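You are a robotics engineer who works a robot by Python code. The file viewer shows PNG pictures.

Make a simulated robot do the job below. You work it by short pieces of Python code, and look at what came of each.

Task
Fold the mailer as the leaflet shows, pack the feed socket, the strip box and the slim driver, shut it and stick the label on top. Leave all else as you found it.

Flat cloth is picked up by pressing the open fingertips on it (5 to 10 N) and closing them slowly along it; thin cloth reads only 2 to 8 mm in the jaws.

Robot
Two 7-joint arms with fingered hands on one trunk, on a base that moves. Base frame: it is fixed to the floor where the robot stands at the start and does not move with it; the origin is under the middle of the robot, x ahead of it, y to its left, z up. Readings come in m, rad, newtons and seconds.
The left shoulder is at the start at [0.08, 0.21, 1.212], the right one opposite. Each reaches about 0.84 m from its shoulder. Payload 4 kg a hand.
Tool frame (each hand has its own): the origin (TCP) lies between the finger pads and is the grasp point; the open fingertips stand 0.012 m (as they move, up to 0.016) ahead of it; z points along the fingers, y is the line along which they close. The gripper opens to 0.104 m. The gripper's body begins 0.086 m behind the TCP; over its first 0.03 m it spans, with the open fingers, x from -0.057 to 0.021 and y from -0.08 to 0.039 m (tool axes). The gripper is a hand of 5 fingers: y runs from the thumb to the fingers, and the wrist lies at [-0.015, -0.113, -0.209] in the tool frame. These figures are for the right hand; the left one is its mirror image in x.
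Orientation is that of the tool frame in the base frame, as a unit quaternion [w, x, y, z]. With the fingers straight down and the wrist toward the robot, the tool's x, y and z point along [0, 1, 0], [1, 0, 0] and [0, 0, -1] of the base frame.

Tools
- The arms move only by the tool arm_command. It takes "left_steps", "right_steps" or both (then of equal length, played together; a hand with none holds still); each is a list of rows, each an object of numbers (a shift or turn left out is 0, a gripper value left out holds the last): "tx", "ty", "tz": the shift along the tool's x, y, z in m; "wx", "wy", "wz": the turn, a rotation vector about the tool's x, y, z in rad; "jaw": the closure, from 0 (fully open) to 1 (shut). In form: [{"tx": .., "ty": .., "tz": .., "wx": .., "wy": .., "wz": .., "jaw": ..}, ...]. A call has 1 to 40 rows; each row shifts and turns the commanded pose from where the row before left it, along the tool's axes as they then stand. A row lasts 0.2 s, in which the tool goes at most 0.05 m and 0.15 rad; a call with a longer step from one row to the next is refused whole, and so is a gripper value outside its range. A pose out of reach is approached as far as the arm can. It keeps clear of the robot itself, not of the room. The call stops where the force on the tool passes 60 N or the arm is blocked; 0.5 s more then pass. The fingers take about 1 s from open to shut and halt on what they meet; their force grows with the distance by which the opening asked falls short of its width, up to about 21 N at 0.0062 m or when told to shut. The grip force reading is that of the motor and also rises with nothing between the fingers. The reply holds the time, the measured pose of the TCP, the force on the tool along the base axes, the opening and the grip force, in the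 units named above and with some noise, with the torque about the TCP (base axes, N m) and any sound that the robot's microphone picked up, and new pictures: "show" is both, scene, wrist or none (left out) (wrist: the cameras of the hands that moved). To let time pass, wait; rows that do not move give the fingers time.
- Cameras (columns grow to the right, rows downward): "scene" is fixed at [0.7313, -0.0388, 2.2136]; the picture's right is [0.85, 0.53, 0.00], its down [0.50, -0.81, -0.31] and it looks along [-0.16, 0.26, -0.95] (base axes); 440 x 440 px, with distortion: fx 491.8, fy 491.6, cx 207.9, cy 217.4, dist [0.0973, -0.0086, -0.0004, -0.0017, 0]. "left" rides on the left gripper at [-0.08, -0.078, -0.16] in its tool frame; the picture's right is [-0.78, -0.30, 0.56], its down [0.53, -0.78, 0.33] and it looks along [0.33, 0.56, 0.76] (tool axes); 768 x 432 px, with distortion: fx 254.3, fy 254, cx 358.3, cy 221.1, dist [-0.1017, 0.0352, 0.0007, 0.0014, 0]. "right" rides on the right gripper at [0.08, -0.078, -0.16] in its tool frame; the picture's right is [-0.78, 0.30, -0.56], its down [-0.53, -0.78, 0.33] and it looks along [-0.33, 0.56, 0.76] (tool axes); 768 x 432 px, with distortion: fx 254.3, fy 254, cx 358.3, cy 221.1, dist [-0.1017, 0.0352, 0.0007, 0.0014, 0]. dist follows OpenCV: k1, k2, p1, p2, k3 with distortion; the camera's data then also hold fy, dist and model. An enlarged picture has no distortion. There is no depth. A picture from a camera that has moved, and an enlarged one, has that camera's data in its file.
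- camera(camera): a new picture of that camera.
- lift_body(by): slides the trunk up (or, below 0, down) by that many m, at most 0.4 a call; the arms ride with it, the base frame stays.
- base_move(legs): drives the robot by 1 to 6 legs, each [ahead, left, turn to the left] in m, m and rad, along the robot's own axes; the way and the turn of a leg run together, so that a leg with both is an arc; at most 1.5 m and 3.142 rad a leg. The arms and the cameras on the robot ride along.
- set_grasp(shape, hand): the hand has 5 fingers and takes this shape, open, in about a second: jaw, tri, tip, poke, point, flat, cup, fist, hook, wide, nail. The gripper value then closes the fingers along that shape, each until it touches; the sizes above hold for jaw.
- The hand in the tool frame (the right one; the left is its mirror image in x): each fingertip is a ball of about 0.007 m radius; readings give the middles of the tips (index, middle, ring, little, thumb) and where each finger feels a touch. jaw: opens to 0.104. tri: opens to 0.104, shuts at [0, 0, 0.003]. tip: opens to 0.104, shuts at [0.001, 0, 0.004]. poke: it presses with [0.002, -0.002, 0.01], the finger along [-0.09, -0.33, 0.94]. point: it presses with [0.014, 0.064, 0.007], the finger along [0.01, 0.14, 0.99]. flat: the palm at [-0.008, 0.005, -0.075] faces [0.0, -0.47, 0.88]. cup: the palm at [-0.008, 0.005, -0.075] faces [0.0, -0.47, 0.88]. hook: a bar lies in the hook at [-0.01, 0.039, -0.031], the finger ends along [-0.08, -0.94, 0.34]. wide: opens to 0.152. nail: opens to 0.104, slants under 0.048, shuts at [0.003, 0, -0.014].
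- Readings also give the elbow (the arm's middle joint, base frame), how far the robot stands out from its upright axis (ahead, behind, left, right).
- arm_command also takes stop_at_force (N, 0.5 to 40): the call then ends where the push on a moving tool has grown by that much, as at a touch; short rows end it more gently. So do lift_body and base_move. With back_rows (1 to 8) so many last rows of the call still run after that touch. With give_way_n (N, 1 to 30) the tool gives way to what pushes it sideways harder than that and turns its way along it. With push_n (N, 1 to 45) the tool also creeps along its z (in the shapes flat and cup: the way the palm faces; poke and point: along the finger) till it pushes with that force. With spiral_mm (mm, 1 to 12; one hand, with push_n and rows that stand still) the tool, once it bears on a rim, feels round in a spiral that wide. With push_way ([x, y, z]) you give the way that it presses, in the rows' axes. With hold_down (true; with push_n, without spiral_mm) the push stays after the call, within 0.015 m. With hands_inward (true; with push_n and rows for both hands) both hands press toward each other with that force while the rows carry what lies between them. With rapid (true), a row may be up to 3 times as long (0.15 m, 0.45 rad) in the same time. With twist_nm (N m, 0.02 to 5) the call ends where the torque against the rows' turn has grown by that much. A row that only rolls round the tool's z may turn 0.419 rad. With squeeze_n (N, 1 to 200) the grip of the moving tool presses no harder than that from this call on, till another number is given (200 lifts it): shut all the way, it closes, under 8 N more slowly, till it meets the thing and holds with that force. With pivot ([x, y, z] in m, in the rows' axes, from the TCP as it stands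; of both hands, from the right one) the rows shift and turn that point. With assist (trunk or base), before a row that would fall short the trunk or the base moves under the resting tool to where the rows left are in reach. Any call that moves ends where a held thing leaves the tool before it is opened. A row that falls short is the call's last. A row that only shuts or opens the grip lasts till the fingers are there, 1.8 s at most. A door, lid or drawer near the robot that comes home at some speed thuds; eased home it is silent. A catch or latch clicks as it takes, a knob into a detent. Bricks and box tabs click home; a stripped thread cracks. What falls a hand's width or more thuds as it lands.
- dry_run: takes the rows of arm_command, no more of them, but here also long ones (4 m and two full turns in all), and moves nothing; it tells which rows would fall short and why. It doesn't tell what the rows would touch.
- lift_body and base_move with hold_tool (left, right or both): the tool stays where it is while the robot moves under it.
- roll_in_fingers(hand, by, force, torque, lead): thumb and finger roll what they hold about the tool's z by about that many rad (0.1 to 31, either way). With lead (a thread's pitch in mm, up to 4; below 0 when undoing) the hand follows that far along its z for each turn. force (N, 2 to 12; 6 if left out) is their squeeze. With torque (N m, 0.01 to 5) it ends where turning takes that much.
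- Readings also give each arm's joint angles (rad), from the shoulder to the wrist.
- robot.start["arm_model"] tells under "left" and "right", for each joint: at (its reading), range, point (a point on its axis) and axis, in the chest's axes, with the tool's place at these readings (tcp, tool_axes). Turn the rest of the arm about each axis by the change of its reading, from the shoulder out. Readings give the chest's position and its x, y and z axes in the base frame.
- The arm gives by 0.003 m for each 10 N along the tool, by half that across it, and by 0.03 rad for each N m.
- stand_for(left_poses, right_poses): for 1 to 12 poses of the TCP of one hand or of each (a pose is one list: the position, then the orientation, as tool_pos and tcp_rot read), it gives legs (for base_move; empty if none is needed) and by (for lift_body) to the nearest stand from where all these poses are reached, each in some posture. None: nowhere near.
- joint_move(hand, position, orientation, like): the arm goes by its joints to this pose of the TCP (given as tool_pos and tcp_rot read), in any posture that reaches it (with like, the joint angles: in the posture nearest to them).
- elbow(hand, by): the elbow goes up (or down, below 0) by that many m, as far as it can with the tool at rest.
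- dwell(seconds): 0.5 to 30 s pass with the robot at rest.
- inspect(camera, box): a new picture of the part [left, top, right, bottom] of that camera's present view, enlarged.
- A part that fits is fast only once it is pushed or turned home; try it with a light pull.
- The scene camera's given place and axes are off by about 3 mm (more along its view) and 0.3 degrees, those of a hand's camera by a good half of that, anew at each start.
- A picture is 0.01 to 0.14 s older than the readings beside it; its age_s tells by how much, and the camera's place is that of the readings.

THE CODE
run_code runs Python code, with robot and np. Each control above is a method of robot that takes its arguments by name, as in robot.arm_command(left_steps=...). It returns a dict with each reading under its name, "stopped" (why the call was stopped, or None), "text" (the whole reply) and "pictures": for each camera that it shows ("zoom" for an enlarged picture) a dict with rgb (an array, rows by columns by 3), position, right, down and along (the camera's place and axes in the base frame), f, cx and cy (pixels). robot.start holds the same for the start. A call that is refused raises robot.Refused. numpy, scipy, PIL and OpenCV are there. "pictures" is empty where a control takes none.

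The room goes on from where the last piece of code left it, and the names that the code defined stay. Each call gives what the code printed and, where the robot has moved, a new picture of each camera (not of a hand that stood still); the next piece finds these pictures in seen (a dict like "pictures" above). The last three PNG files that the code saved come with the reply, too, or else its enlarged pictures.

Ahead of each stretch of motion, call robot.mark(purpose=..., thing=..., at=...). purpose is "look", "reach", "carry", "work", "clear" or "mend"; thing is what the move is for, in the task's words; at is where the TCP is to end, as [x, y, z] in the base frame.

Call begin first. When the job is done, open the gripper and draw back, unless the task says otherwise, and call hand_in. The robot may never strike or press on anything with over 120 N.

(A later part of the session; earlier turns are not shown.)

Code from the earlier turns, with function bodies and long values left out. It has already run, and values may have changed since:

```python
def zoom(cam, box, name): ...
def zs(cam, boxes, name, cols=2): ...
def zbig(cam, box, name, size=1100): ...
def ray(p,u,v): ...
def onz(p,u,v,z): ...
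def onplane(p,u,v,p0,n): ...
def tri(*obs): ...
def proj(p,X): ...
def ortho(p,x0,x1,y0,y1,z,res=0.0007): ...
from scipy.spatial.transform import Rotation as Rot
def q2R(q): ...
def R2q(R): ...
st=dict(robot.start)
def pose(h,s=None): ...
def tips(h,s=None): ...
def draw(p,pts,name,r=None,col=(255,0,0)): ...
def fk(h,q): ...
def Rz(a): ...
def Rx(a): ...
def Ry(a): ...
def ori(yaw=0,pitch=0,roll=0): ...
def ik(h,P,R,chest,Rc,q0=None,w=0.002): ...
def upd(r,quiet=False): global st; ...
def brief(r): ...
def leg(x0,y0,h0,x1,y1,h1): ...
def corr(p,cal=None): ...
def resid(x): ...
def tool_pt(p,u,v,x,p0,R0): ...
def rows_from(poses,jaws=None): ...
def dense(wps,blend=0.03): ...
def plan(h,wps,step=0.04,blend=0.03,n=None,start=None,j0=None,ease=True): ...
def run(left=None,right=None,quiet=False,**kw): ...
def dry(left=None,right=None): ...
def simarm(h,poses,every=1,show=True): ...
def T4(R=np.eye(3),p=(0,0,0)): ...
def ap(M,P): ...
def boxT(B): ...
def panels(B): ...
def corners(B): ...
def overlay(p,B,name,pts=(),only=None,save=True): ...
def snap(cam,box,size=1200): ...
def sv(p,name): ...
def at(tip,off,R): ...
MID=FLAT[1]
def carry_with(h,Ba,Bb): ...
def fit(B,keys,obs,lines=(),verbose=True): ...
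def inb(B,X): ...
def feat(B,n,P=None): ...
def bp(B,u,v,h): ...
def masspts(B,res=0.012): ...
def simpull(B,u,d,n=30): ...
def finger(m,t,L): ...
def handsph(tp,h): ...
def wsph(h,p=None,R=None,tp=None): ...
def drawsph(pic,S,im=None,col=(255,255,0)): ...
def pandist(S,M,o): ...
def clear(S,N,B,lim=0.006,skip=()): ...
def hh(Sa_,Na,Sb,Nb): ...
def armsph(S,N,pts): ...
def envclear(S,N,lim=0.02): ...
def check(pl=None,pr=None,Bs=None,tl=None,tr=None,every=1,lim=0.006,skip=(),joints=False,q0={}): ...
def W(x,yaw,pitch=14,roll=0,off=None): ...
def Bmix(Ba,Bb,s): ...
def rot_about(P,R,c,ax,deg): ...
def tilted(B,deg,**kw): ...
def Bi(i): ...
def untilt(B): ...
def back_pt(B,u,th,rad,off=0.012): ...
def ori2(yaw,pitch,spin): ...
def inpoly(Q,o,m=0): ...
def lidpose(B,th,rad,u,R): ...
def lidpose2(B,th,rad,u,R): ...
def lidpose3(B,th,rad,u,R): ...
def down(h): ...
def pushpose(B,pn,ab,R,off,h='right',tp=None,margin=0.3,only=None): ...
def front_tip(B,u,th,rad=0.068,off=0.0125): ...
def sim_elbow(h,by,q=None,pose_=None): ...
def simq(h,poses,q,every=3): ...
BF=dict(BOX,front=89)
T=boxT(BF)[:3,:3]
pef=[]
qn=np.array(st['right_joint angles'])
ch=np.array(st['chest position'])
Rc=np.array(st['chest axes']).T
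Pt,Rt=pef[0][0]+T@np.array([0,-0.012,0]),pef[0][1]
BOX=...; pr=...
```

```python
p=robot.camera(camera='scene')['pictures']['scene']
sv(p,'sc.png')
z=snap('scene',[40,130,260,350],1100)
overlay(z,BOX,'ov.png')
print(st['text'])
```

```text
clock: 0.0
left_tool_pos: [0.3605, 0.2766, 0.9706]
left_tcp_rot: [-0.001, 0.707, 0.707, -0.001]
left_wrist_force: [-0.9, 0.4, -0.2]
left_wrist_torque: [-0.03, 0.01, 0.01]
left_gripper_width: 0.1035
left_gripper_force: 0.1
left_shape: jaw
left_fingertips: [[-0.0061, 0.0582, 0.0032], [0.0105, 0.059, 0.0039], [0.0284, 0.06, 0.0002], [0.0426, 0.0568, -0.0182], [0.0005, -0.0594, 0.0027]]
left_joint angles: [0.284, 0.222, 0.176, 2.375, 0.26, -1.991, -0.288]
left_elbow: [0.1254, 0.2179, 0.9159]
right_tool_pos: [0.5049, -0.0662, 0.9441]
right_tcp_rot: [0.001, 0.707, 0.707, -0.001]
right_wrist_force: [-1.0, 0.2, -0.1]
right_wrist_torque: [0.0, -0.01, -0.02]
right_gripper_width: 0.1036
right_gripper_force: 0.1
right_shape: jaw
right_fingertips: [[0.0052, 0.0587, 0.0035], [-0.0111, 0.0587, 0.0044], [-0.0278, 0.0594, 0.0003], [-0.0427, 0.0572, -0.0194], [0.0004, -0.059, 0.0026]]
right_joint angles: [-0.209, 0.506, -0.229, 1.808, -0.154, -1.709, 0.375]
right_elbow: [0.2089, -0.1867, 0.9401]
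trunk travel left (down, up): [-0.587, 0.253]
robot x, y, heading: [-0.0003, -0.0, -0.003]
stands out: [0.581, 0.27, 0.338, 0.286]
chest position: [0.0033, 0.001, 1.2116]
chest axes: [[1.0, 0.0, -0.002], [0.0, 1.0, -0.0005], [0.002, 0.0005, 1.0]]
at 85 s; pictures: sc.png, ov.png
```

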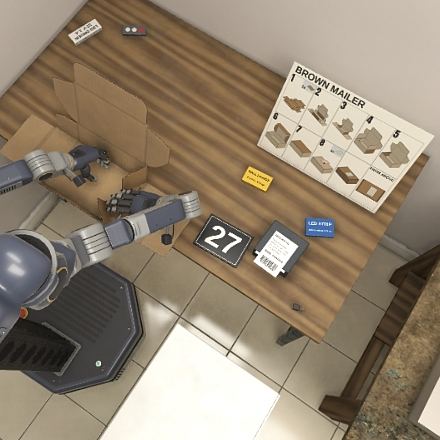

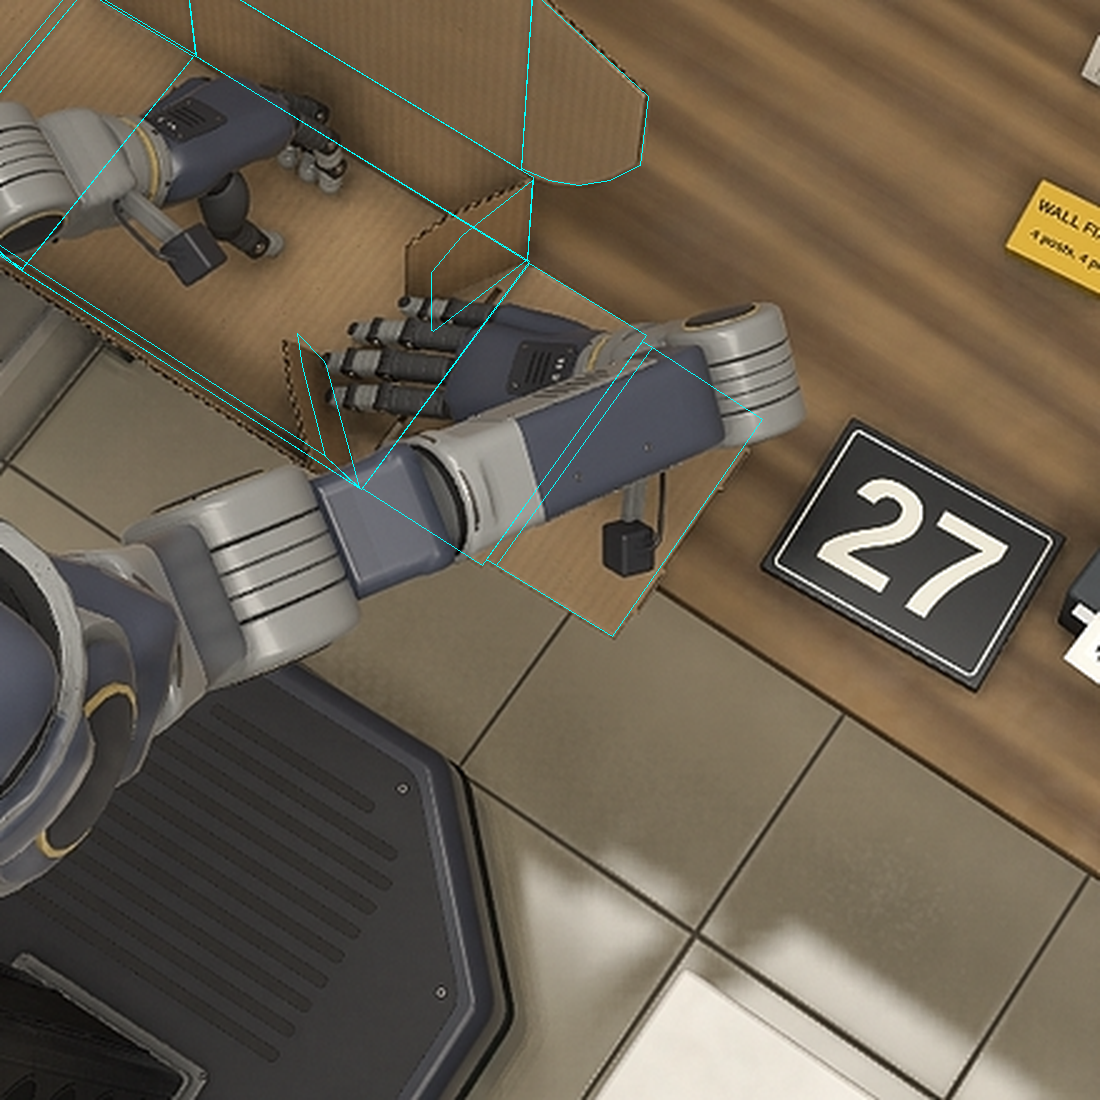

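```python
BF=dict(BF,eFR=97,eBR=97)
yb=BF['yaw']
q,e,pts=ik('right',*pose('right'),np.array(st['chest position']),np.array(st['chest axes']).T,st['right_joint angles'])
print(pts.round(3), np.linalg.norm(pts[3]-pts[1]),np.linalg.norm(pts[5]-pts[3]))
print(inb(BF,tips('right')).round(3)); print(inb(BF,tips('left')).round(3))
lift=[]
for th,yaw,pit,v,s in [(0,20,28,-0.060,0.145),(12,21,28,-0.060,0.145),(28,24,29,-0.052,0.148),(45,31,32,-0.035,0.152),(60,44,36,-0.02,0.156),(75,64,41,-0.012,0.16),(89,89,45,-0.008,0.162)]:
    B=dict(BF,oR=th); R=ori(yaw+yb,pit)
    p,nm,ab=pushpose(B,'iR',(-v,s-0.0965),R,MID,margin=0.0)
    lift.append((p,R)); print(th,p.round(3),nm,ab.round(3),inb(BF,p+R@MID).round(3))
ths=[0,12,28,45,60,75,89]
R0=ori(20+yb,27)
rel=[pef[5],pef[4],pef[3],
     (at(bp(BF,0.185,-0.085,0.03),MID,ori(45,16)),ori(45,16)),
     (at(bp(BF,0.245,-0.125,0.012),MID,ori(26,22)),ori(26,22)),
     (at(bp(BF,0.272,-0.118,-0.024),MID,R0),R0),
     (at(bp(BF,0.277,-0.062,-0.024),MID,R0),R0)]
rows1,P1=plan('right',rel,step=0.035,blend=0.02)
print(len(rows1))
qq=check(pr=P1,Bs=BF,joints=True)
qq=check(pr=lift,Bs=lambda i:dict(BF,oR=ths[i]),joints=True,q0=qq)
```

```text
[[ 0.37  -0.058  1.424]
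 [ 0.37  -0.057  1.354]
 [ 0.362 -0.016  1.275]
 [ 0.33   0.067  1.083]
 [ 0.374  0.149  1.052]
 [ 0.443  0.312  0.951]
 [ 0.393  0.296  0.906]] 0.3007071428840607 0.30064849898460155
[[ 0.099 -0.053  0.03 ]
 [ 0.083 -0.036  0.031]
 [ 0.083 -0.012  0.032]
 [ 0.099  0.017  0.038]
 [ 0.15  -0.066  0.047]]
[[-0.     0.062  0.012]
 [-0.017  0.062  0.01 ]
 [-0.035  0.062  0.01 ]
 [-0.05   0.066  0.019]
 [-0.008  0.011  0.011]]
0 [0.414 0.118 0.698] ring [0.077 0.077] [ 0.277 -0.06  -0.017]
12 [0.415 0.119 0.731] mid [0.077 0.056] [ 0.277 -0.06   0.016]
28 [0.411 0.129 0.771] idxtip [0.071 0.035] [ 0.269 -0.052  0.058]
45 [0.401 0.153 0.806] idxtip [0.056 0.042] [ 0.25  -0.035  0.097]
60 [0.385 0.181 0.832] idxtip [0.043 0.049] [ 0.222 -0.02   0.128]
75 [0.359 0.211 0.85 ] midtip [0.012 0.063] [ 0.184 -0.012  0.152]
89 [0.326 0.242 0.855] midtip [0.008 0.066] [ 0.145 -0.008  0.162]
19
0 thumb-ringtip 78  | L: base/idxtip(in)4 base/midtip(in)2 base/ringtip(in)3 base/thumbtip(in)3 back/mid(in)0 back/midtip(in)4 back/ring(in)3 back/ringtip(in)6 TABLE/midtip 5  | R: eFR/idx(out)-9 eFR/idxtip(in)1 eFR/mid(in)-10 eFR/ring(in)-1 eBR/lit(in)-9 eBR/littip(in)-0  [-0.18  0.49  0.87  0.68  0.19 -1.68 -2.41]
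1 thumb-ringtip 86  | R: eFR/idx(in)-5 eFR/idxtip(in)-5 eFR/mid(in)-5 eFR/ring(in)-3 eBR/lit(in)-9 eBR/littip(in)-9  [-0.18  0.47  0.89  0.71  0.2  -1.69 -2.41]
2 thumb-ringtip 102  | R: eFR/idx(out)-1 eFR/idxtip(out)-8 eFR/mid(in)-7 eFR/midtip(in)-7 eFR/ring(out)-5 eFR/ringtip(out)-5 eBR/littip(out)-4  [-0.17  0.43  0.92  0.78  0.23 -1.7  -2.4 ]
3 thumb-midtip 118  | R: eFR/idxtip(out)-4 eFR/mid(out)1 eFR/midtip(out)-6 eFR/ringtip(out)-5  [-0.18  0.37  0.97  0.86  0.29 -1.7  -2.36]
4 thumb-midtip 131  | R: eFR/midtip(out)-1  [-0.22  0.31  1.03  0.94  0.36 -1.69 -2.32]
5 thumb-midtip 142  | R:   [-0.28  0.23  1.08  1.02  0.46 -1.67 -2.27]
6 thumb-midtip 150  | R:   [-0.37  0.12  1.1   1.1   0.63 -1.61 -2.18]
7 thumb-midtip 159  | R:   [-0.42 -0.03  1.03  1.17  0.83 -1.5  -2.07]
8 thumb-midtip 167  | R:   [-0.37 -0.18  0.86  1.23  1.03 -1.37 -1.99]
9 thumb-midtip 174  | R:   [-0.29 -0.3   0.72  1.29  1.18 -1.24 -1.96]
10 cam-midtip 180  | R:   [-0.19 -0.4   0.6   1.33  1.29 -1.14 -1.97]
11 cam-midtip 185  | R:   [-0.1  -0.48  0.51  1.35  1.38 -1.06 -2.  ]
12 cam-midtip 196  | R:   [-0.   -0.53  0.47  1.34  1.48 -1.02 -2.08]
13 cam-idxtip 213  | R:   [ 0.08 -0.56  0.47  1.28  1.58 -1.02 -2.18]
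14 cam-idxtip 230  | R:   [ 0.16 -0.57  0.48  1.21  1.67 -1.04 -2.28]
15 cam-idxtip 251  | R:   [ 0.21 -0.54  0.52  1.09  1.75 -1.09 -2.39]
16 cam-idxtip 277  | R:   [ 0.2  -0.42  0.63  0.84  1.8  -1.16 -2.54]
17 thumbtip-idxtip 277  | R:   [ 0.18 -0.34  0.66  0.77  1.8  -1.15 -2.55]
18 thumbtip-idxtip 271  | R:   [ 0.17 -0.31  0.65  0.77  1.79 -1.11 -2.53]
19 thumbtip-idxtip 269  | R:   [ 0.17 -0.29  0.65  0.77  1.78 -1.1  -2.51]
0 thumbtip-idxtip 267  | L: base/idxtip(in)4 base/midtip(in)2 base/ringtip(in)3 base/thumbtip(in)3 back/mid(in)0 back/midtip(in)4 back/ring(in)3 back/ringtip(in)6 TABLE/midtip 5  | R: iR/mid(out)1 iR/midtip(out)1 iR/ring(out)1 iR/ringtip(out)1  [ 0.18 -0.3   0.64  0.79  1.79 -1.11 -2.51]
1 cam-thumbtip 251  | L: base/idxtip(in)4 base/midtip(in)2 base/ringtip(in)3 base/thumbtip(in)3 back/mid(in)0 back/midtip(in)4 back/ring(in)3 back/ringtip(in)6 TABLE/midtip 5  | R: iR/idxtip(out)3 iR/mid(out)-1 iR/midtip(out)-1 iR/ring(out)4 iR/ringtip(out)4  [ 0.2  -0.4   0.55  1.    1.8  -1.07 -2.38]
2 cam-idxtip 221  | L: base/idxtip(in)4 base/midtip(in)2 base/ringtip(in)3 base/thumbtip(in)3 back/mid(in)0 back/midtip(in)4 back/ring(in)3 back/ringtip(in)6 TABLE/midtip 5  | R: iR/idx(out)1 iR/idxtip(out)-2 iR/mid(out)1 iR/midtip(out)1  [ 0.18 -0.47  0.51  1.19  1.77 -1.06 -2.24]
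3 cam-idxtip 188  | L: base/idxtip(in)4 base/midtip(in)2 base/ringtip(in)3 base/thumbtip(in)3 back/mid(in)0 back/midtip(in)4 back/ring(in)3 back/ringtip(in)6 TABLE/midtip 5  | R: iR/idx(out)4 iR/idxtip(out)-3 iR/midtip(out)4  [ 0.09 -0.45  0.56  1.28  1.72 -1.14 -2.15]
4 cam-idxtip 154  | L: base/idxtip(in)4 base/midtip(in)2 base/ringtip(in)3 base/thumbtip(in)3 back/mid(in)0 back/midtip(in)4 back/ring(in)3 back/ringtip(in)6 TABLE/midtip 5  | R: iR/idxtip(out)-3 iR/midtip(out)3 BLOCK/wrist 17 [-0.05 -0.31  0.72  1.25  1.58 -1.37 -2.08]
5 cam-idxtip 118  | L: base/idxtip(in)4 base/midtip(in)2 base/ringtip(in)3 base/thumbtip(in)3 back/mid(in)0 back/midtip(in)4 back/ring(in)3 back/ringtip(in)6 TABLE/midtip 5  | R: iR/idxtip(out)-1 iR/midtip(out)-1  [ 0.1   0.04  0.78  1.06  1.16 -1.8  -2.14]
6 cam-midtip 87  | L: base/idxtip(in)4 base/midtip(in)2 base/ringtip(in)3 base/thumbtip(in)3 back/mid(in)0 back/midtip(in)4 back/ring(in)3 back/ringtip(in)6 TABLE/midtip 5  | R: iR/midtip(out)0  [ 0.31  0.41  0.53  0.61  0.82 -1.99 -2.31]
at 85 s; pictures: none, as the robot has not moved
```

```python
t=dry(right=rows1)
if 'every row' in t:
    robot.mark(purpose='reach',thing='right side wall of the mailer',at=[float(x) for x in rel[-1][0]])
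    r=run(right=rows1)
    print(inb(BF,tips('right')).round(3))
    z=snap('scene',[40,130,220,310],1100)
    overlay(z,BF,'ov.png')
```

```text
every row is in reach
t=89.1 stopped=None
  l p=[0.114, 0.3007, 0.7965] F=[-1.0, 1.7, 16.7] w=0.0394 g=0.8 elbow=[-0.065, -0.0831, 1.0532]
  r p=[0.4148, 0.1172, 0.6916] F=[-0.3, 0.5, -0.5] w=0.0962 g=0.0 elbow=[0.3524, -0.1637, 1.073]
  > left_still pressing with: 18
  > left_touch: [-, [0.0151, 0.0264, 0.0111], [0.0309, 0.0271, 0.0081], -, [0.005, -0.0249, 0.0112]]
  > right joints allow a turn about the tool's z of: [0.873, -5.236]
[[ 0.259 -0.078 -0.024]
 [ 0.275 -0.061 -0.024]
 [ 0.3   -0.061 -0.026]
 [ 0.33  -0.076 -0.023]
 [ 0.248 -0.132 -0.024]]
at 89 s; pictures: scene, right, ov.png
```

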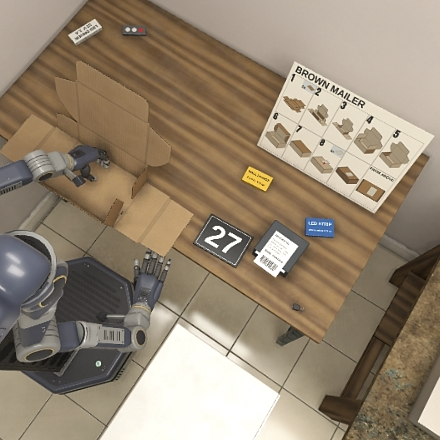

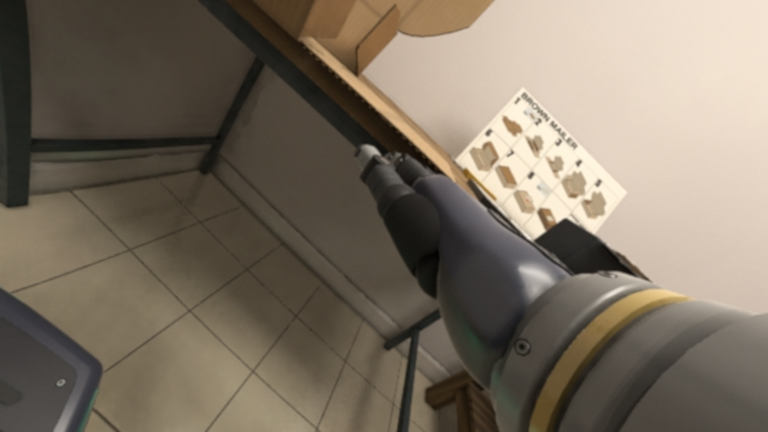

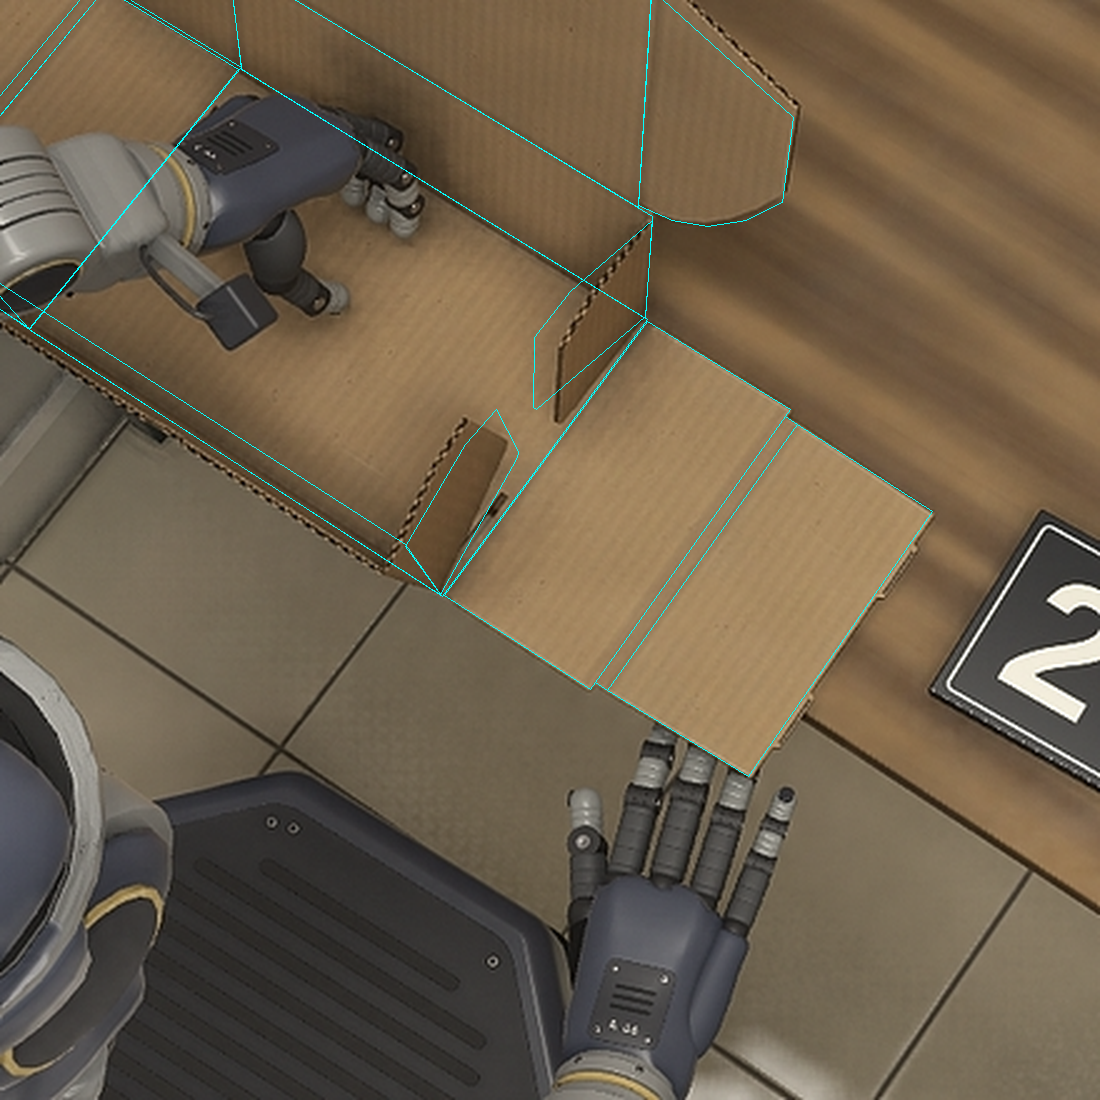

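```python
BF=fit(BF,['x','y','yaw','front','back','eFR','eBR'],[(z,'earFR.m',465,420),(z,'earFR0.m',505,440),(z,'frontR.m',386,568),(z,'earBR.m',560,348),(z,'earBR0.m',557,421),(z,'flapR.m',799,106),(z,'RtipFar',932,511),(z,'RtipNear',750,776),(z,'RshFar',790,410),(z,'RshNear',591,690),(z,'baseBR',646,321)],[(z,'frontL.m','frontR.m',10,326)])
overlay(z,BF,'ov.png')
```

```text
{'x': 0.1209, 'y': 0.2663, 'yaw': -0.963, 'front': 80.1382, 'back': 73.1437, 'eFR': 101.7966, 'eBR': 88.105} res mm [ 1.3 -2.1 -1.3  2.1  0.4  1.1 -0.2 -0.1  0.2  0.1  1.   0.9 -0.1  0.1 -0.6 -0.3  0.1 -0.4 -0.4 -0.5 -0.1 -1.4  0.5]
at 89 s; pictures: ov.png
```

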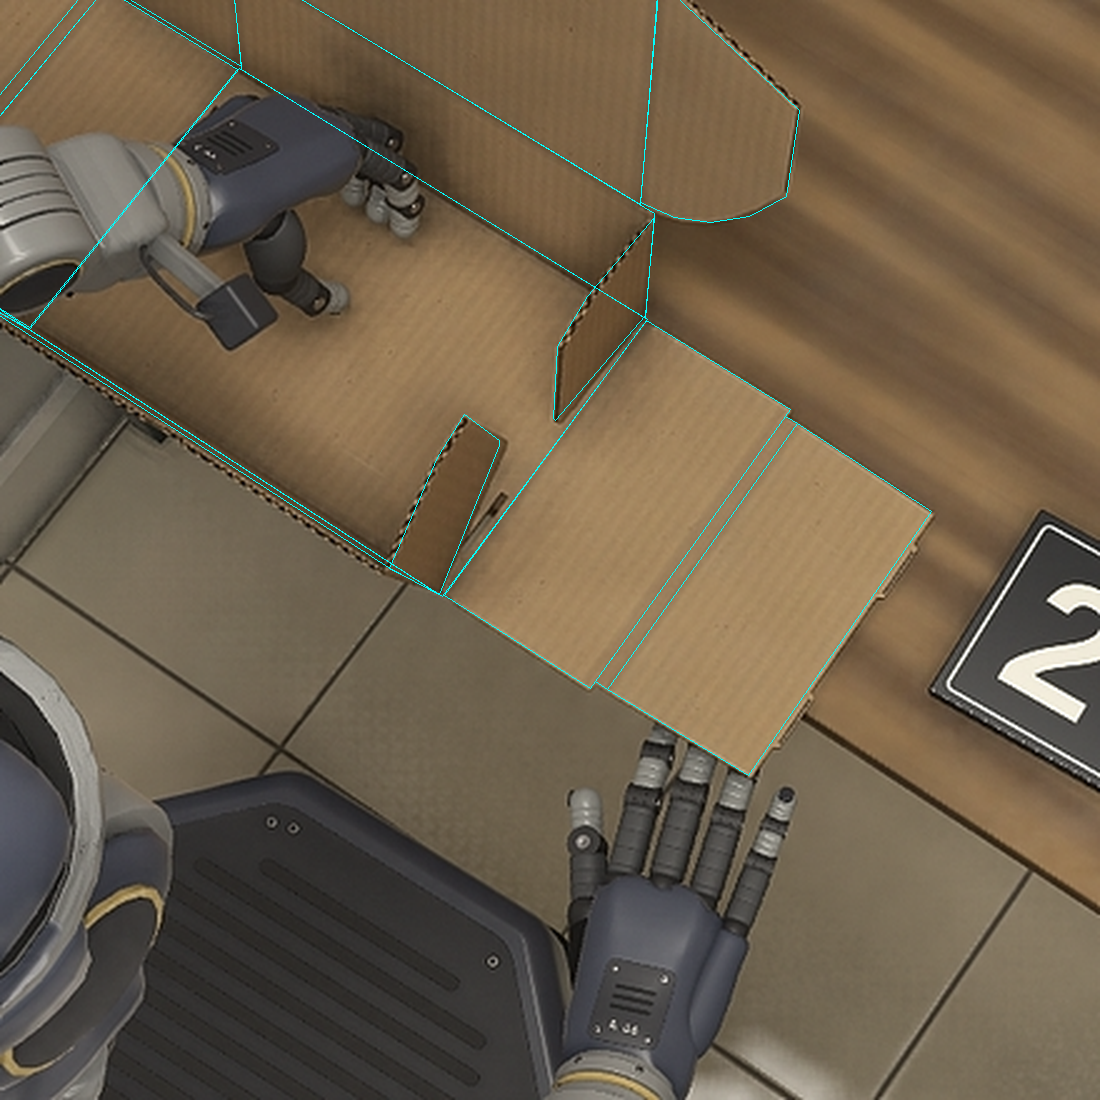

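```python
lift=[];ths=[]
for th,yaw,pit,v,s in [(0,20,28,-0.060,0.145),(12,21,28,-0.060,0.145),(28,24,28,-0.054,0.148),(45,30,28,-0.035,0.152),(60,44,28,-0.02,0.155),(75,64,28,-0.014,0.158),(89,88,28,-0.012,0.160)]:
    B=dict(BF,oR=th); R=ori(yaw+yb,pit)
    p,nm,ab=pushpose(B,'iR',(-v,s-0.0965),R,MID,margin=0.0)
    lift.append((p,R)); ths.append(th)
def jawtips(j,h='right'):
    a=np.array([[0.006,0.059,0.003],[-0.011,0.059,0.004],[-0.028,0.06,0],[-0.043,0.057,-0.019],[0,-0.06,0.002]]);b=np.array([[0.006,0.007,0.004],[-0.011,0.007,0.004],[-0.027,0.008,0],[-0.042,0.01,-0.012],[0,-0.008,0.003]])
    t=a+(b-a)*j
    if h=='left': t[:,0]*=-1
    return t
def rollpose(B,side,phi,r,pit=None,j=None,v=-0.012,th_h=None,gap=0.0):
    "fingertip on the inner panel at r from its crease; either pitch and jaw given, or the thumb on the outer wall at height th_h"
    sg=1 if side=='R' else -1; h='right' if side=='R' else 'left'
    a=np.radians(phi); c=np.array([0.132,0.089])+0.0075*np.array([-np.sin(a/2),np.cos(a/2)])
    f=c+r*np.array([-np.sin(a),np.cos(a)])+0.0105*np.array([np.cos(a),np.sin(a)])
    if th_h is not None:
        t=np.array([0.1425+gap,th_h]); d=f-t; pit=np.degrees(np.arctan2(d[1],-d[0])); j=np.clip((0.119-np.linalg.norm(d))/0.104,0,1)
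    R=ori(sg*90+B['yaw'],pit); tp=jawtips(j,h)
    p=at(bp(B,sg*f[0],v,f[1]),[0,tp[1,1],tp[1,2]],R)
    return p,R,float(j),pit
roll=[];phs=[]
for a in [dict(phi=0,r=0.045,pit=28,j=0.0),dict(phi=25,r=0.05,pit=30,j=0.05),dict(phi=50,r=0.05,pit=32,j=0.15),dict(phi=75,r=0.047,pit=34,j=0.3),dict(phi=95,r=0.045,th_h=0.062,gap=0.002),dict(phi=115,r=0.045,th_h=0.055),dict(phi=135,r=0.045,th_h=0.048),dict(phi=155,r=0.045,th_h=0.044),dict(phi=178,r=0.045,th_h=0.040)]:
    p,R,j,pit=rollpose(BF,'R',**a); roll.append((p,R,j)); phs.append(a['phi']); print(a['phi'],p.round(3),round(j,2),round(pit,1))
rows2,P2=plan('right',lift,step=0.03,blend=0.01); print(len(rows2))
q=simq('right',P2,np.array(st['right_joint angles']),2)
qq=check(pr=[w[:2] for w in roll],Bs=lambda i:dict(BF,oR=90,bR=phs[i]/2,iR=phs[i]/2,eFR=90,eBR=90),tr=lambda i:jawtips(roll[i][2]),joints=True,q0={'right':q},skip=('base',))
t=dry(right=rows2)
```

```text
0 [0.317 0.251 0.9  ] 0.0 28
25 [0.29  0.251 0.904] 0.05 30
50 [0.263 0.252 0.895] 0.15 32
75 [0.244 0.252 0.879] 0.3 34
95 [0.235 0.252 0.867] 0.43 31.2
115 [0.233 0.252 0.856] 0.49 24.7
135 [0.236 0.252 0.844] 0.57 19.0
155 [0.24  0.252 0.836] 0.69 12.5
178 [0.248 0.252 0.829] 0.85 8.6
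18
0 err 0.000 [ 0.04 -0.31  0.67  0.76  1.88 -1.07 -2.52] elb [ 0.35 -0.16  1.07] wr [ 0.49 -0.06  0.83]
2 err 0.000 [ 0.08 -0.4   0.57  0.96  1.9  -1.03 -2.42] elb [ 0.35 -0.19  1.08] wr [ 0.5  -0.06  0.86]
4 err 0.000 [ 0.04 -0.52  0.52  1.25  1.84 -0.98 -2.2 ] elb [ 0.35 -0.22  1.1 ] wr [ 0.5  -0.04  0.91]
6 err 0.000 [-0.11 -0.51  0.6   1.4   1.71 -1.03 -2.01] elb [ 0.38 -0.22  1.1 ] wr [ 0.52 -0.    0.95]
8 err 0.000 [-0.27 -0.44  0.75  1.42  1.59 -1.17 -1.91] elb [ 0.39 -0.2   1.09] wr [0.54 0.04 0.97]
10 err 0.000 [-0.44 -0.34  0.93  1.4   1.47 -1.35 -1.87] elb [ 0.4  -0.16  1.07] wr [0.55 0.08 0.99]
12 err 0.000 [-0.68 -0.18  1.25  1.35  1.29 -1.58 -1.88] elb [ 0.39 -0.12  1.06] wr [0.56 0.13 1.  ]
14 err 0.000 [-1.32 -0.31  1.62  1.25  1.45 -1.54 -1.87] elb [ 0.45 -0.1   1.07] wr [0.56 0.17 1.  ]
16 err 0.000 [-1.67 -0.44  1.74  1.14  1.58 -1.53 -1.9 ] elb [ 0.49 -0.07  1.08] wr [0.55 0.22 1.  ]
18 err 0.000 [-1.8  -0.49  1.77  1.09  1.63 -1.54 -1.92] elb [ 0.51 -0.05  1.09] wr [0.55 0.24 1.01]
0 cam-idx 87  | L: back/mid(in)2 back/midtip(in)5 back/ring(in)5 TABLE/midtip 5  | R: iR/idx(out)5 iR/idxtip(out)0 iR/mid(out)-2 iR/midtip(out)-2 iR/ring(out)3 iR/ringtip(out)1  [-1.85 -0.61  1.58  1.18  1.82 -1.39 -1.83]
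1 cam-idx 64  | L: back/mid(in)2 back/midtip(in)5 back/ring(in)5 TABLE/midtip 5  | R: iR/idxtip(out)1 iR/mid(out)6 iR/midtip(out)-0 iR/ringtip(out)3  IKERR 0.004[-1.85 -0.57  1.57  1.21  1.81 -1.35 -1.81]
2 cam-idx 49  | L: back/mid(in)2 back/midtip(in)5 back/ring(in)5 TABLE/midtip 5  | R: iR/idxtip(out)1 iR/midtip(out)-0 iR/ringtip(out)4  IKERR 0.008[-1.85 -0.5   1.57  1.21  1.78 -1.32 -1.83]
3 cam-idx 46  | L: back/mid(in)2 back/midtip(in)5 back/ring(in)5 TABLE/midtip 5  | R: iR/idxtip(out)1 iR/midtip(out)0 iR/ringtip(out)4  IKERR 0.014[-1.85 -0.44  1.57  1.17  1.77 -1.29 -1.88]
4 cam-idx 47  | L: back/mid(in)2 back/midtip(in)5 back/ring(in)5 TABLE/midtip 5  | R: eFR/thumbtip(out)5 oR/thumbtip(out)3 iR/idxtip(out)0 iR/midtip(out)-0 iR/ringtip(out)4  IKERR 0.016[-1.85 -0.4   1.57  1.19  1.69 -1.26 -1.86]
5 cam-idx 54  | L: back/mid(in)2 back/midtip(in)5 back/ring(in)5 TABLE/midtip 5  | R: eFR/thumbtip(out)3 oR/thumb(out)4 oR/thumbtip(out)1 iR/idxtip(out)0 iR/midtip(out)0 iR/ringtip(out)3  IKERR 0.016[-1.85 -0.37  1.57  1.24  1.53 -1.22 -1.78]
6 thenar-mid 61  | L: back/mid(in)2 back/midtip(in)5 back/ring(in)5 TABLE/midtip 5  | R: eFR/thumb(out)5 eFR/thumbtip(out)2 oR/thumb(out)3 oR/thumbtip(out)0 iR/idxtip(out)0 iR/midtip(out)-0 iR/ringtip(out)3  IKERR 0.017[-1.85 -0.35  1.57  1.27  1.4  -1.2  -1.71]
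7 thenar-mid 63  | L: back/mid(in)2 back/midtip(in)5 back/ring(in)5 TABLE/midtip 5  | R: eFR/thumb(out)3 eFR/thumbtip(out)2 oR/thenar(out)4 oR/thumb(out)2 oR/thumbtip(out)0 bR/thenar(out)6 iR/idxtip(out)0 iR/midtip(out)-0 iR/ringtip(out)2 iR/littip(out)5  IKERR 0.017[-1.85 -0.32  1.57  1.32  1.24 -1.19 -1.63]
8 thenar-mid 73  | L: back/mid(in)2 back/midtip(in)5 back/ring(in)5 TABLE/midtip 5  | R: eFR/thumb(out)4 eFR/thumbtip(out)2 oR/thenar(out)4 oR/thumb(out)2 oR/thumbtip(out)0 iR/idxtip(out)-0 iR/midtip(out)-0 iR/ringtip(out)1 iR/littip(out)0  IKERR 0.018[-1.85 -0.32  1.57  1.33  1.15 -1.19 -1.59]
every row is in reach
at 89 s; pictures: scene
```

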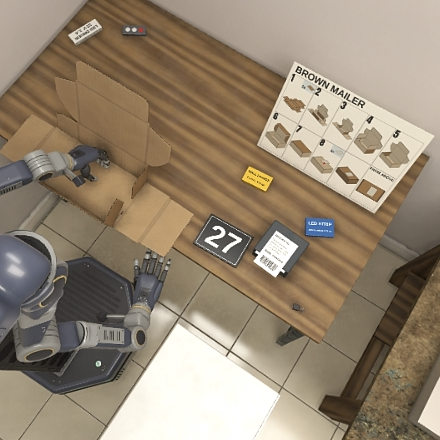

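```python
ch=np.array(st['chest position']); Rc=np.array(st['chest axes']).T
def endq(h,poses,q,sub=2):
    qs=[];em=0
    for i in range(1,len(poses)):
        for k in range(1,sub+1):
            f=k/sub; p=poses[i-1][0]*(1-f)+poses[i][0]*f
            R=poses[i-1][1]@Rot.from_rotvec(f*Rot.from_matrix(poses[i-1][1].T@poses[i][1]).as_rotvec()).as_matrix()
            q,e,pts=ik(h,p,R,np.array(st['chest position']),np.array(st['chest axes']).T,q); em=max(em,e)
        qs.append(q)
    return np.array(qs),em
def mklift(spec):
    L=[]
    for th,yaw,pit,rol,v,s in spec:
        B=dict(BF,oR=th); R=ori(yaw+yb,pit,rol)
        p,nm,ab=pushpose(B,'iR',(-v,s-0.0965),R,MID,margin=0.0); L.append((p,R))
    return L
q0=np.array(st['right_joint angles']); print(q0)
specs={'base':[(0,20,28,0,-0.060,0.145),(12,21,28,0,-0.060,0.145),(28,24,28,0,-0.054,0.148),(45,30,28,0,-0.035,0.152),(60,44,28,0,-0.02,0.155),(75,64,28,0,-0.014,0.158),(89,88,28,0,-0.012,0.160)],
'late':[(0,20,28,0,-0.060,0.145),(12,18,28,0,-0.060,0.145),(28,14,28,0,-0.05,0.145),(45,14,28,0,-0.01,0.145),(60,20,28,0,0.02,0.148),(75,32,28,0,0.03,0.152),(88,55,26,0,0.015,0.158),(90,88,28,0,-0.012,0.160)],
'late2':[(0,20,28,0,-0.060,0.145),(12,18,28,0,-0.060,0.145),(28,16,28,0,-0.05,0.14),(45,18,24,0,-0.01,0.135),(60,24,20,0,0.02,0.135),(75,38,16,0,0.03,0.14),(88,60,16,0,0.015,0.148),(90,88,20,0,-0.012,0.155)]}
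for n,sp in specs.items():
    rows,P=plan('right',mklift(sp),step=0.03,blend=0.01)
    for by in (0,-0.006,-0.012):
        q=q0 if by==0 else sim_elbow('right',by)
        Q,em=endq('right',P,q); print(n,by,len(rows),'end',Q[-1].round(2),'minj1 %.2f err %.3f'%(Q[:,0].min(),em))
```

```text
[ 0.049 -0.314  0.66   0.771  1.885 -1.066 -2.522]
base 0 18 end [-1.8  -0.48  1.8   1.09  1.61 -1.55 -1.92] minj1 -1.80 err 0.000
elbow -> [ 0.34 -0.25  0.63  0.77  1.62 -1.17 -2.5 ] [ 0.328 -0.14   1.067]
base -0.006 18 end [ 0.11  0.28  0.62  1.09  0.78 -1.98 -2.09] minj1 0.05 err 0.000
elbow -> [ 0.97 -0.17  0.39  0.77  1.26 -1.32 -2.52] [ 0.306 -0.092  1.061]
base -0.012 18 end [ 0.58  0.24 -0.04  1.09  1.02 -1.88 -2.01] minj1 0.58 err 0.000
late 0 22 end [ 0.05  0.28  0.69  1.09  0.75 -1.99 -2.1 ] minj1 -0.32 err 0.000
elbow -> [ 0.34 -0.25  0.63  0.77  1.62 -1.17 -2.5 ] [ 0.328 -0.14   1.067]
late -0.006 22 end [ 0.26  0.25  0.39  1.09  0.87 -1.94 -2.05] minj1 0.18 err 0.000
elbow -> [ 0.97 -0.17  0.39  0.77  1.26 -1.32 -2.52] [ 0.306 -0.092  1.061]
late -0.012 22 end [ 0.71  0.24 -0.23  1.09  1.08 -1.85 -1.99] minj1 0.71 err 0.000
late2 0 21 end [-0.11  0.27  0.82  1.24  0.65 -1.98 -2.05] minj1 -0.33 err 0.000
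elbow -> [ 0.34 -0.25  0.63  0.77  1.62 -1.17 -2.5 ] [ 0.328 -0.14   1.067]
late2 -0.006 21 end [ 0.22  0.22  0.37  1.24  0.81 -1.92 -1.97] minj1 0.16 err 0.000
elbow -> [ 0.97 -0.17  0.39  0.77  1.26 -1.32 -2.52] [ 0.306 -0.092  1.061]
late2 -0.012 21 end [ 0.71  0.21 -0.25  1.24  0.98 -1.84 -1.9 ] minj1 0.71 err 0.000
at 89 s; pictures: none, as the robot has not moved
```

```python
sp=[(0,20,28,0,-0.060,0.145),(12,18,28,0,-0.060,0.145),(28,15,28,0,-0.05,0.14),(45,16,25,0,-0.01,0.137),(60,21,22,0,0.022,0.138),(75,34,19,0,0.032,0.143),(88,58,18,0,0.015,0.152),(90,88,20,0,-0.012,0.158)]
lift=mklift(sp)
rows2,P2=plan('right',lift,step=0.03,blend=0.01)
Q,em=endq('right',P2,q0); print(Q.round(2),em)
qq=check(pr=lift,Bs=lambda i:dict(BF,oR=sp[i][0]),skip=('base','back'))
t=dry(right=rows2)
```

```text
[[ 0.08 -0.34  0.62  0.82  1.91 -1.05 -2.5 ]
 [ 0.14 -0.42  0.51  0.98  1.94 -1.   -2.43]
 [ 0.21 -0.51  0.38  1.15  1.97 -0.9  -2.36]
 [ 0.22 -0.57  0.3   1.3   1.95 -0.78 -2.27]
 [ 0.15 -0.56  0.28  1.4   1.85 -0.66 -2.1 ]
 [ 0.03 -0.56  0.3   1.51  1.67 -0.59 -1.87]
 [-0.06 -0.54  0.34  1.59  1.47 -0.61 -1.64]
 [-0.12 -0.51  0.38  1.64  1.35 -0.69 -1.53]
 [-0.16 -0.48  0.43  1.68  1.26 -0.79 -1.45]
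 [-0.21 -0.44  0.49  1.68  1.23 -0.9  -1.46]
 [-0.24 -0.39  0.55  1.67  1.22 -1.01 -1.48]
 [-0.28 -0.34  0.61  1.65  1.19 -1.13 -1.51]
 [-0.31 -0.29  0.68  1.63  1.16 -1.25 -1.54]
 [-0.33 -0.22  0.74  1.6   1.12 -1.37 -1.58]
 [-0.34 -0.13  0.81  1.55  1.06 -1.51 -1.66]
 [-0.32 -0.03  0.86  1.49  0.98 -1.65 -1.74]
 [-0.27  0.06  0.88  1.43  0.89 -1.77 -1.82]
 [-0.21  0.15  0.88  1.37  0.79 -1.87 -1.91]
 [-0.16  0.22  0.86  1.31  0.72 -1.94 -1.98]
 [-0.13  0.26  0.84  1.27  0.67 -1.98 -2.02]
 [-0.09  0.27  0.8   1.25  0.66 -1.99 -2.04]] 1.4727745151862297e-05
0 thumbtip-idxtip 266  | L:  TABLE/midtip 5  | R: iR/mid(out)1 iR/midtip(out)1 iR/ring(out)1 iR/ringtip(out)1  
1 cam-thumbtip 248  | L:  TABLE/midtip 5  | R: iR/idx(out)6 iR/idxtip(out)-0 iR/mid(out)-1 iR/midtip(out)-1 iR/ring(out)4 iR/ringtip(out)4  
2 cam-thumbtip 209  | L:  TABLE/midtip 5  | R: iR/idx(out)-4 iR/idxtip(out)-5 iR/mid(out)1 iR/midtip(out)1  
3 cam-thumbtip 185  | L:  TABLE/midtip 5  | R: iR/thumbtip(out)-0  
4 cam-thumbtip 154  | L:  TABLE/midtip 5  | R: iR/thumbtip(out)-0  
5 cam-thumbtip 118  | L:  TABLE/midtip 5  | R: iR/idxtip(out)1 iR/thumbtip(out)-0  
6 cam-idxtip 90  | L:  TABLE/midtip 5  | R: iR/idxtip(out)-2 iR/midtip(out)0  
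7 cam-midtip 84  | L:  TABLE/midtip 5  | R: iR/midtip(out)0  
every row is in reach
at 89 s; pictures: scene
```

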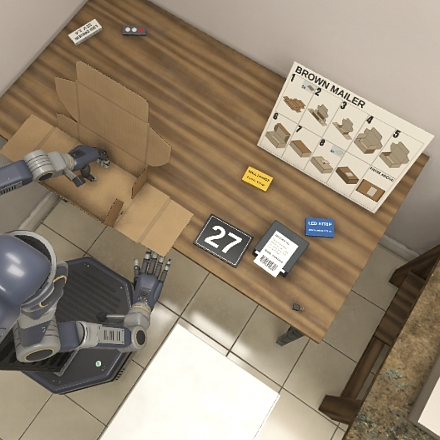

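```python
def wingsim(h,poses,B,side,tp=None,th0=0):
    "lowest wing angle that the fingers allow at each pose, and clearance of the other parts"
    th=th0
    for i,(p,R) in enumerate(poses):
        S,N=wsph(h,p,R,tp); f=np.array([n[:3] in('idx','mid','rin','lit') for n in N])
        best=0
        for t_ in np.arange(110,-1,-1.0):
            P=panels(dict(B,**{'o'+side:t_})); d=np.min([pandist(S[f],*P[k+side])[0].min() for k in 'oi'])
            if d<0: best=t_;break
        P=panels(dict(B,**{'o'+side:best})); d=np.min([pandist(S,*P[k+side])[0] for k in 'oi'],0)
        i1=np.where(f)[0][d[f].argmin()]; i2=np.where(~f)[0][d[~f].argmin()]
        Q=ap(np.linalg.inv(P['i'+side][0]),S[:,:3])
        print(i,best,N[i1],Q[i1,:2].round(3),'| other',N[i2],'%.0f'%(d[i2]*1000),Q[i2].round(3),envclear(S,N))
sp=[(0,20,28,0,-0.060,0.145),(12,19,28,-8,-0.060,0.145),(28,18,28,-22,-0.052,0.142),(45,20,28,-30,-0.02,0.14),(60,27,26,-30,0.012,0.142),(75,42,22,-22,0.02,0.146),(87,64,20,-10,0.008,0.153),(90,88,20,0,-0.012,0.158)]
lift=mklift(sp)
rows2,P2=plan('right',lift,step=0.032,blend=0.01)
Q,em=endq('right',P2,q0); print(Q.round(2)[::2],em)
wingsim('right',P2,BF,'R')
t=dry(right=rows2)
```

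```text
[[ 0.08 -0.34  0.61  0.82  1.91 -1.05 -2.52]
 [ 0.23 -0.47  0.43  1.07  1.97 -0.94 -2.6 ]
 [ 0.37 -0.56  0.29  1.25  2.01 -0.84 -2.76]
 [ 0.42 -0.6   0.15  1.44  1.97 -0.69 -2.82]
 [ 0.19 -0.56  0.18  1.59  1.69 -0.59 -2.44]
 [ 0.03 -0.5   0.31  1.65  1.41 -0.75 -2.08]
 [-0.06 -0.39  0.45  1.65  1.28 -1.01 -1.93]
 [-0.12 -0.25  0.58  1.6   1.17 -1.29 -1.87]
 [-0.13 -0.07  0.67  1.51  1.03 -1.58 -1.88]
 [-0.07  0.11  0.7   1.38  0.86 -1.82 -1.94]
 [-0.01  0.23  0.67  1.27  0.73 -1.95 -2.  ]] 1.3715020299520657e-05
0 0 ring [0.09  0.082] | other thumbtip 46 [ 0.132  0.019 -0.024] 
1 1.0 ring [0.077 0.076] | other thumbtip 43 [ 0.131  0.018 -0.016] 
2 7.0 mid [0.078 0.053] | other thumbtip 42 [ 0.131  0.017 -0.014] 
3 14.0 mid [0.077 0.052] | other thumbtip 40 [ 0.129  0.015 -0.014] 
4 21.0 mid [0.074 0.05 ] | other thumbtip 37 [ 0.125  0.012 -0.016] 
5 27.0 mid [0.07  0.049] | other thumbtip 33 [ 0.121  0.011 -0.016] 
6 36.0 mid [0.054 0.047] | other thumbtip 17 [ 0.104  0.008 -0.014] 
7 47.0 idxtip [0.034 0.025] | other thumbtip 4 [ 0.086  0.009 -0.014] 
8 57.0 idxtip [0.015 0.027] | other thumbtip 2 [ 0.067  0.013 -0.013] 
9 65.0 idxtip [0.005 0.03 ] | other thumbtip 4 [ 0.059  0.02  -0.014] 
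10 70.0 idxtip [0.004 0.034] | other thumbtip 5 [ 0.058  0.026 -0.016] 
11 75.0 idxtip [0.003 0.038] | other thumbtip 9 [ 0.056  0.033 -0.019] 
12 78.0 idxtip [0.004 0.041] | other thumbtip 11 [ 0.057  0.038 -0.022] 
13 81.0 idxtip [0.008 0.044] | other thumbtip 16 [ 0.06   0.043 -0.026] 
14 83.0 idxtip [0.011 0.047] | other thumbtip 19 [ 0.061  0.048 -0.029] 
15 85.0 idxtip [0.014 0.05 ] | other thumbtip 23 [ 0.063  0.052 -0.033] 
16 87.0 midtip [-0.006  0.056] | other thumbtip 28 [ 0.064  0.057 -0.038] 
17 88.0 midtip [-0.002  0.057] | other thumbtip 34 [ 0.065  0.059 -0.044] 
18 89.0 midtip [0.002 0.058] | other thumbtip 40 [ 0.066  0.062 -0.051] 
19 89.0 midtip [0.006 0.059] | other thumbtip 44 [ 0.066  0.065 -0.055] 
20 89.0 midtip [0.01 0.06] | other thumbtip 48 [ 0.067  0.068 -0.058] 
21 89.0 midtip [0.013 0.061] | other thumbtip 50 [ 0.066  0.07  -0.061] 
22 89.0 midtip [0.014 0.062] | other thumbtip 51 [ 0.066  0.07  -0.062] 
every row is in reach
at 89 s; pictures: scene
```

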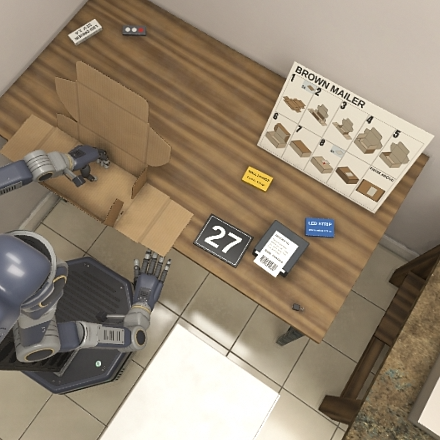

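```python
sp=[(0,20,28,0,-0.060,0.145),(12,20,28,-8,-0.060,0.145),(28,21,28,-22,-0.053,0.144),(45,25,28,-32,-0.03,0.144),(60,33,26,-32,0.0,0.145),(75,46,22,-24,0.012,0.148),(87,66,20,-11,0.004,0.154),(90,88,20,0,-0.012,0.158)]
lift=mklift(sp)
rows2,P2=plan('right',lift,step=0.03,blend=0.01)
Q,em=endq('right',P2,q0); print(Q.round(2)[::3],Q[-1].round(2),em)
wingsim('right',P2[5:14],BF,'R')
t=dry(right=rows2)
if 'every row' in t and Q[:,0].min()>-0.4 and Q[-1,1]>0.1:
    robot.mark(purpose='work',thing='right side wall of the mailer (fold up)',at=[float(x) for x in lift[-1][0]])
    r=run(right=rows2)
    print(st['right_joint angles'],inb(BF,tips('right')).round(3))
    z=snap('scene',[40,110,220,290],1100)
    overlay(z,dict(BF,oR=90),'ov.png')
```

```text
[[ 0.08 -0.34  0.62  0.82  1.91 -1.06 -2.52]
 [ 0.25 -0.49  0.41  1.14  1.96 -0.92 -2.64]
 [ 0.34 -0.58  0.27  1.37  1.96 -0.81 -2.8 ]
 [ 0.12 -0.54  0.29  1.59  1.65 -0.72 -2.44]
 [-0.06 -0.42  0.45  1.65  1.34 -0.97 -2.03]
 [-0.16 -0.23  0.63  1.58  1.17 -1.35 -1.9 ]
 [-0.13  0.04  0.74  1.44  0.93 -1.73 -1.93]
 [-0.04  0.23  0.71  1.27  0.72 -1.96 -2.01]] [-0.03  0.25  0.7   1.25  0.7  -1.97 -2.02] 9.414782384070694e-06
0 25.0 mid [0.072 0.052] | other thumbtip 37 [ 0.125  0.016 -0.017] 
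1 32.0 mid [0.066 0.051] | other thumbtip 30 [ 0.118  0.015 -0.018] 
2 40.0 mid [0.055 0.051] | other thumbtip 21 [ 0.107  0.015 -0.018] 
3 49.0 idxtip [0.041 0.029] | other thumbtip 11 [ 0.093  0.017 -0.019] 
4 58.0 idxtip [0.024 0.031] | other thumbtip 8 [ 0.077  0.02  -0.018] 
5 65.0 idxtip [0.017 0.034] | other thumbtip 9 [ 0.07   0.025 -0.019] 
6 71.0 idxtip [0.014 0.037] | other thumbtip 11 [ 0.067  0.03  -0.022] 
7 76.0 idxtip [0.011 0.041] | other thumbtip 14 [ 0.064  0.036 -0.024] 
8 79.0 idxtip [0.013 0.043] | other thumbtip 17 [ 0.064  0.041 -0.027] 
every row is in reach
t=94.0 stopped=None
  l p=[0.1141, 0.3011, 0.7964] F=[-2.9, 0.7, 18.5] w=0.0393 g=0.4 elbow=[-0.0673, -0.0859, 1.054]
  r p=[0.3543, 0.2351, 0.8856] F=[0.2, 0.0, 1.4] w=0.0 g=0.0 elbow=[0.3411, 0.0044, 1.0617]
  > left_still pressing with: 18
  > left_touch: [-, [0.0155, 0.0248, 0.0111], [0.0313, 0.0257, 0.0075], -, [0.0045, -0.0263, 0.0114]]
  > right_touch: [-, [-0.0065, 0.1155, -0.0194], -, -, -]
  > right joints allow a turn about the tool's z of: [3.491, 0.0]
[-0.148, 0.265, 0.871, 1.274, 0.648, -2.0, -2.046] [[ 0.151 -0.036  0.16 ]
 [ 0.142 -0.014  0.158]
 [ 0.151  0.008  0.158]
 [ 0.176  0.03   0.164]
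 [ 0.196 -0.067  0.166]]
at 94 s; pictures: scene, right, ov.png
```

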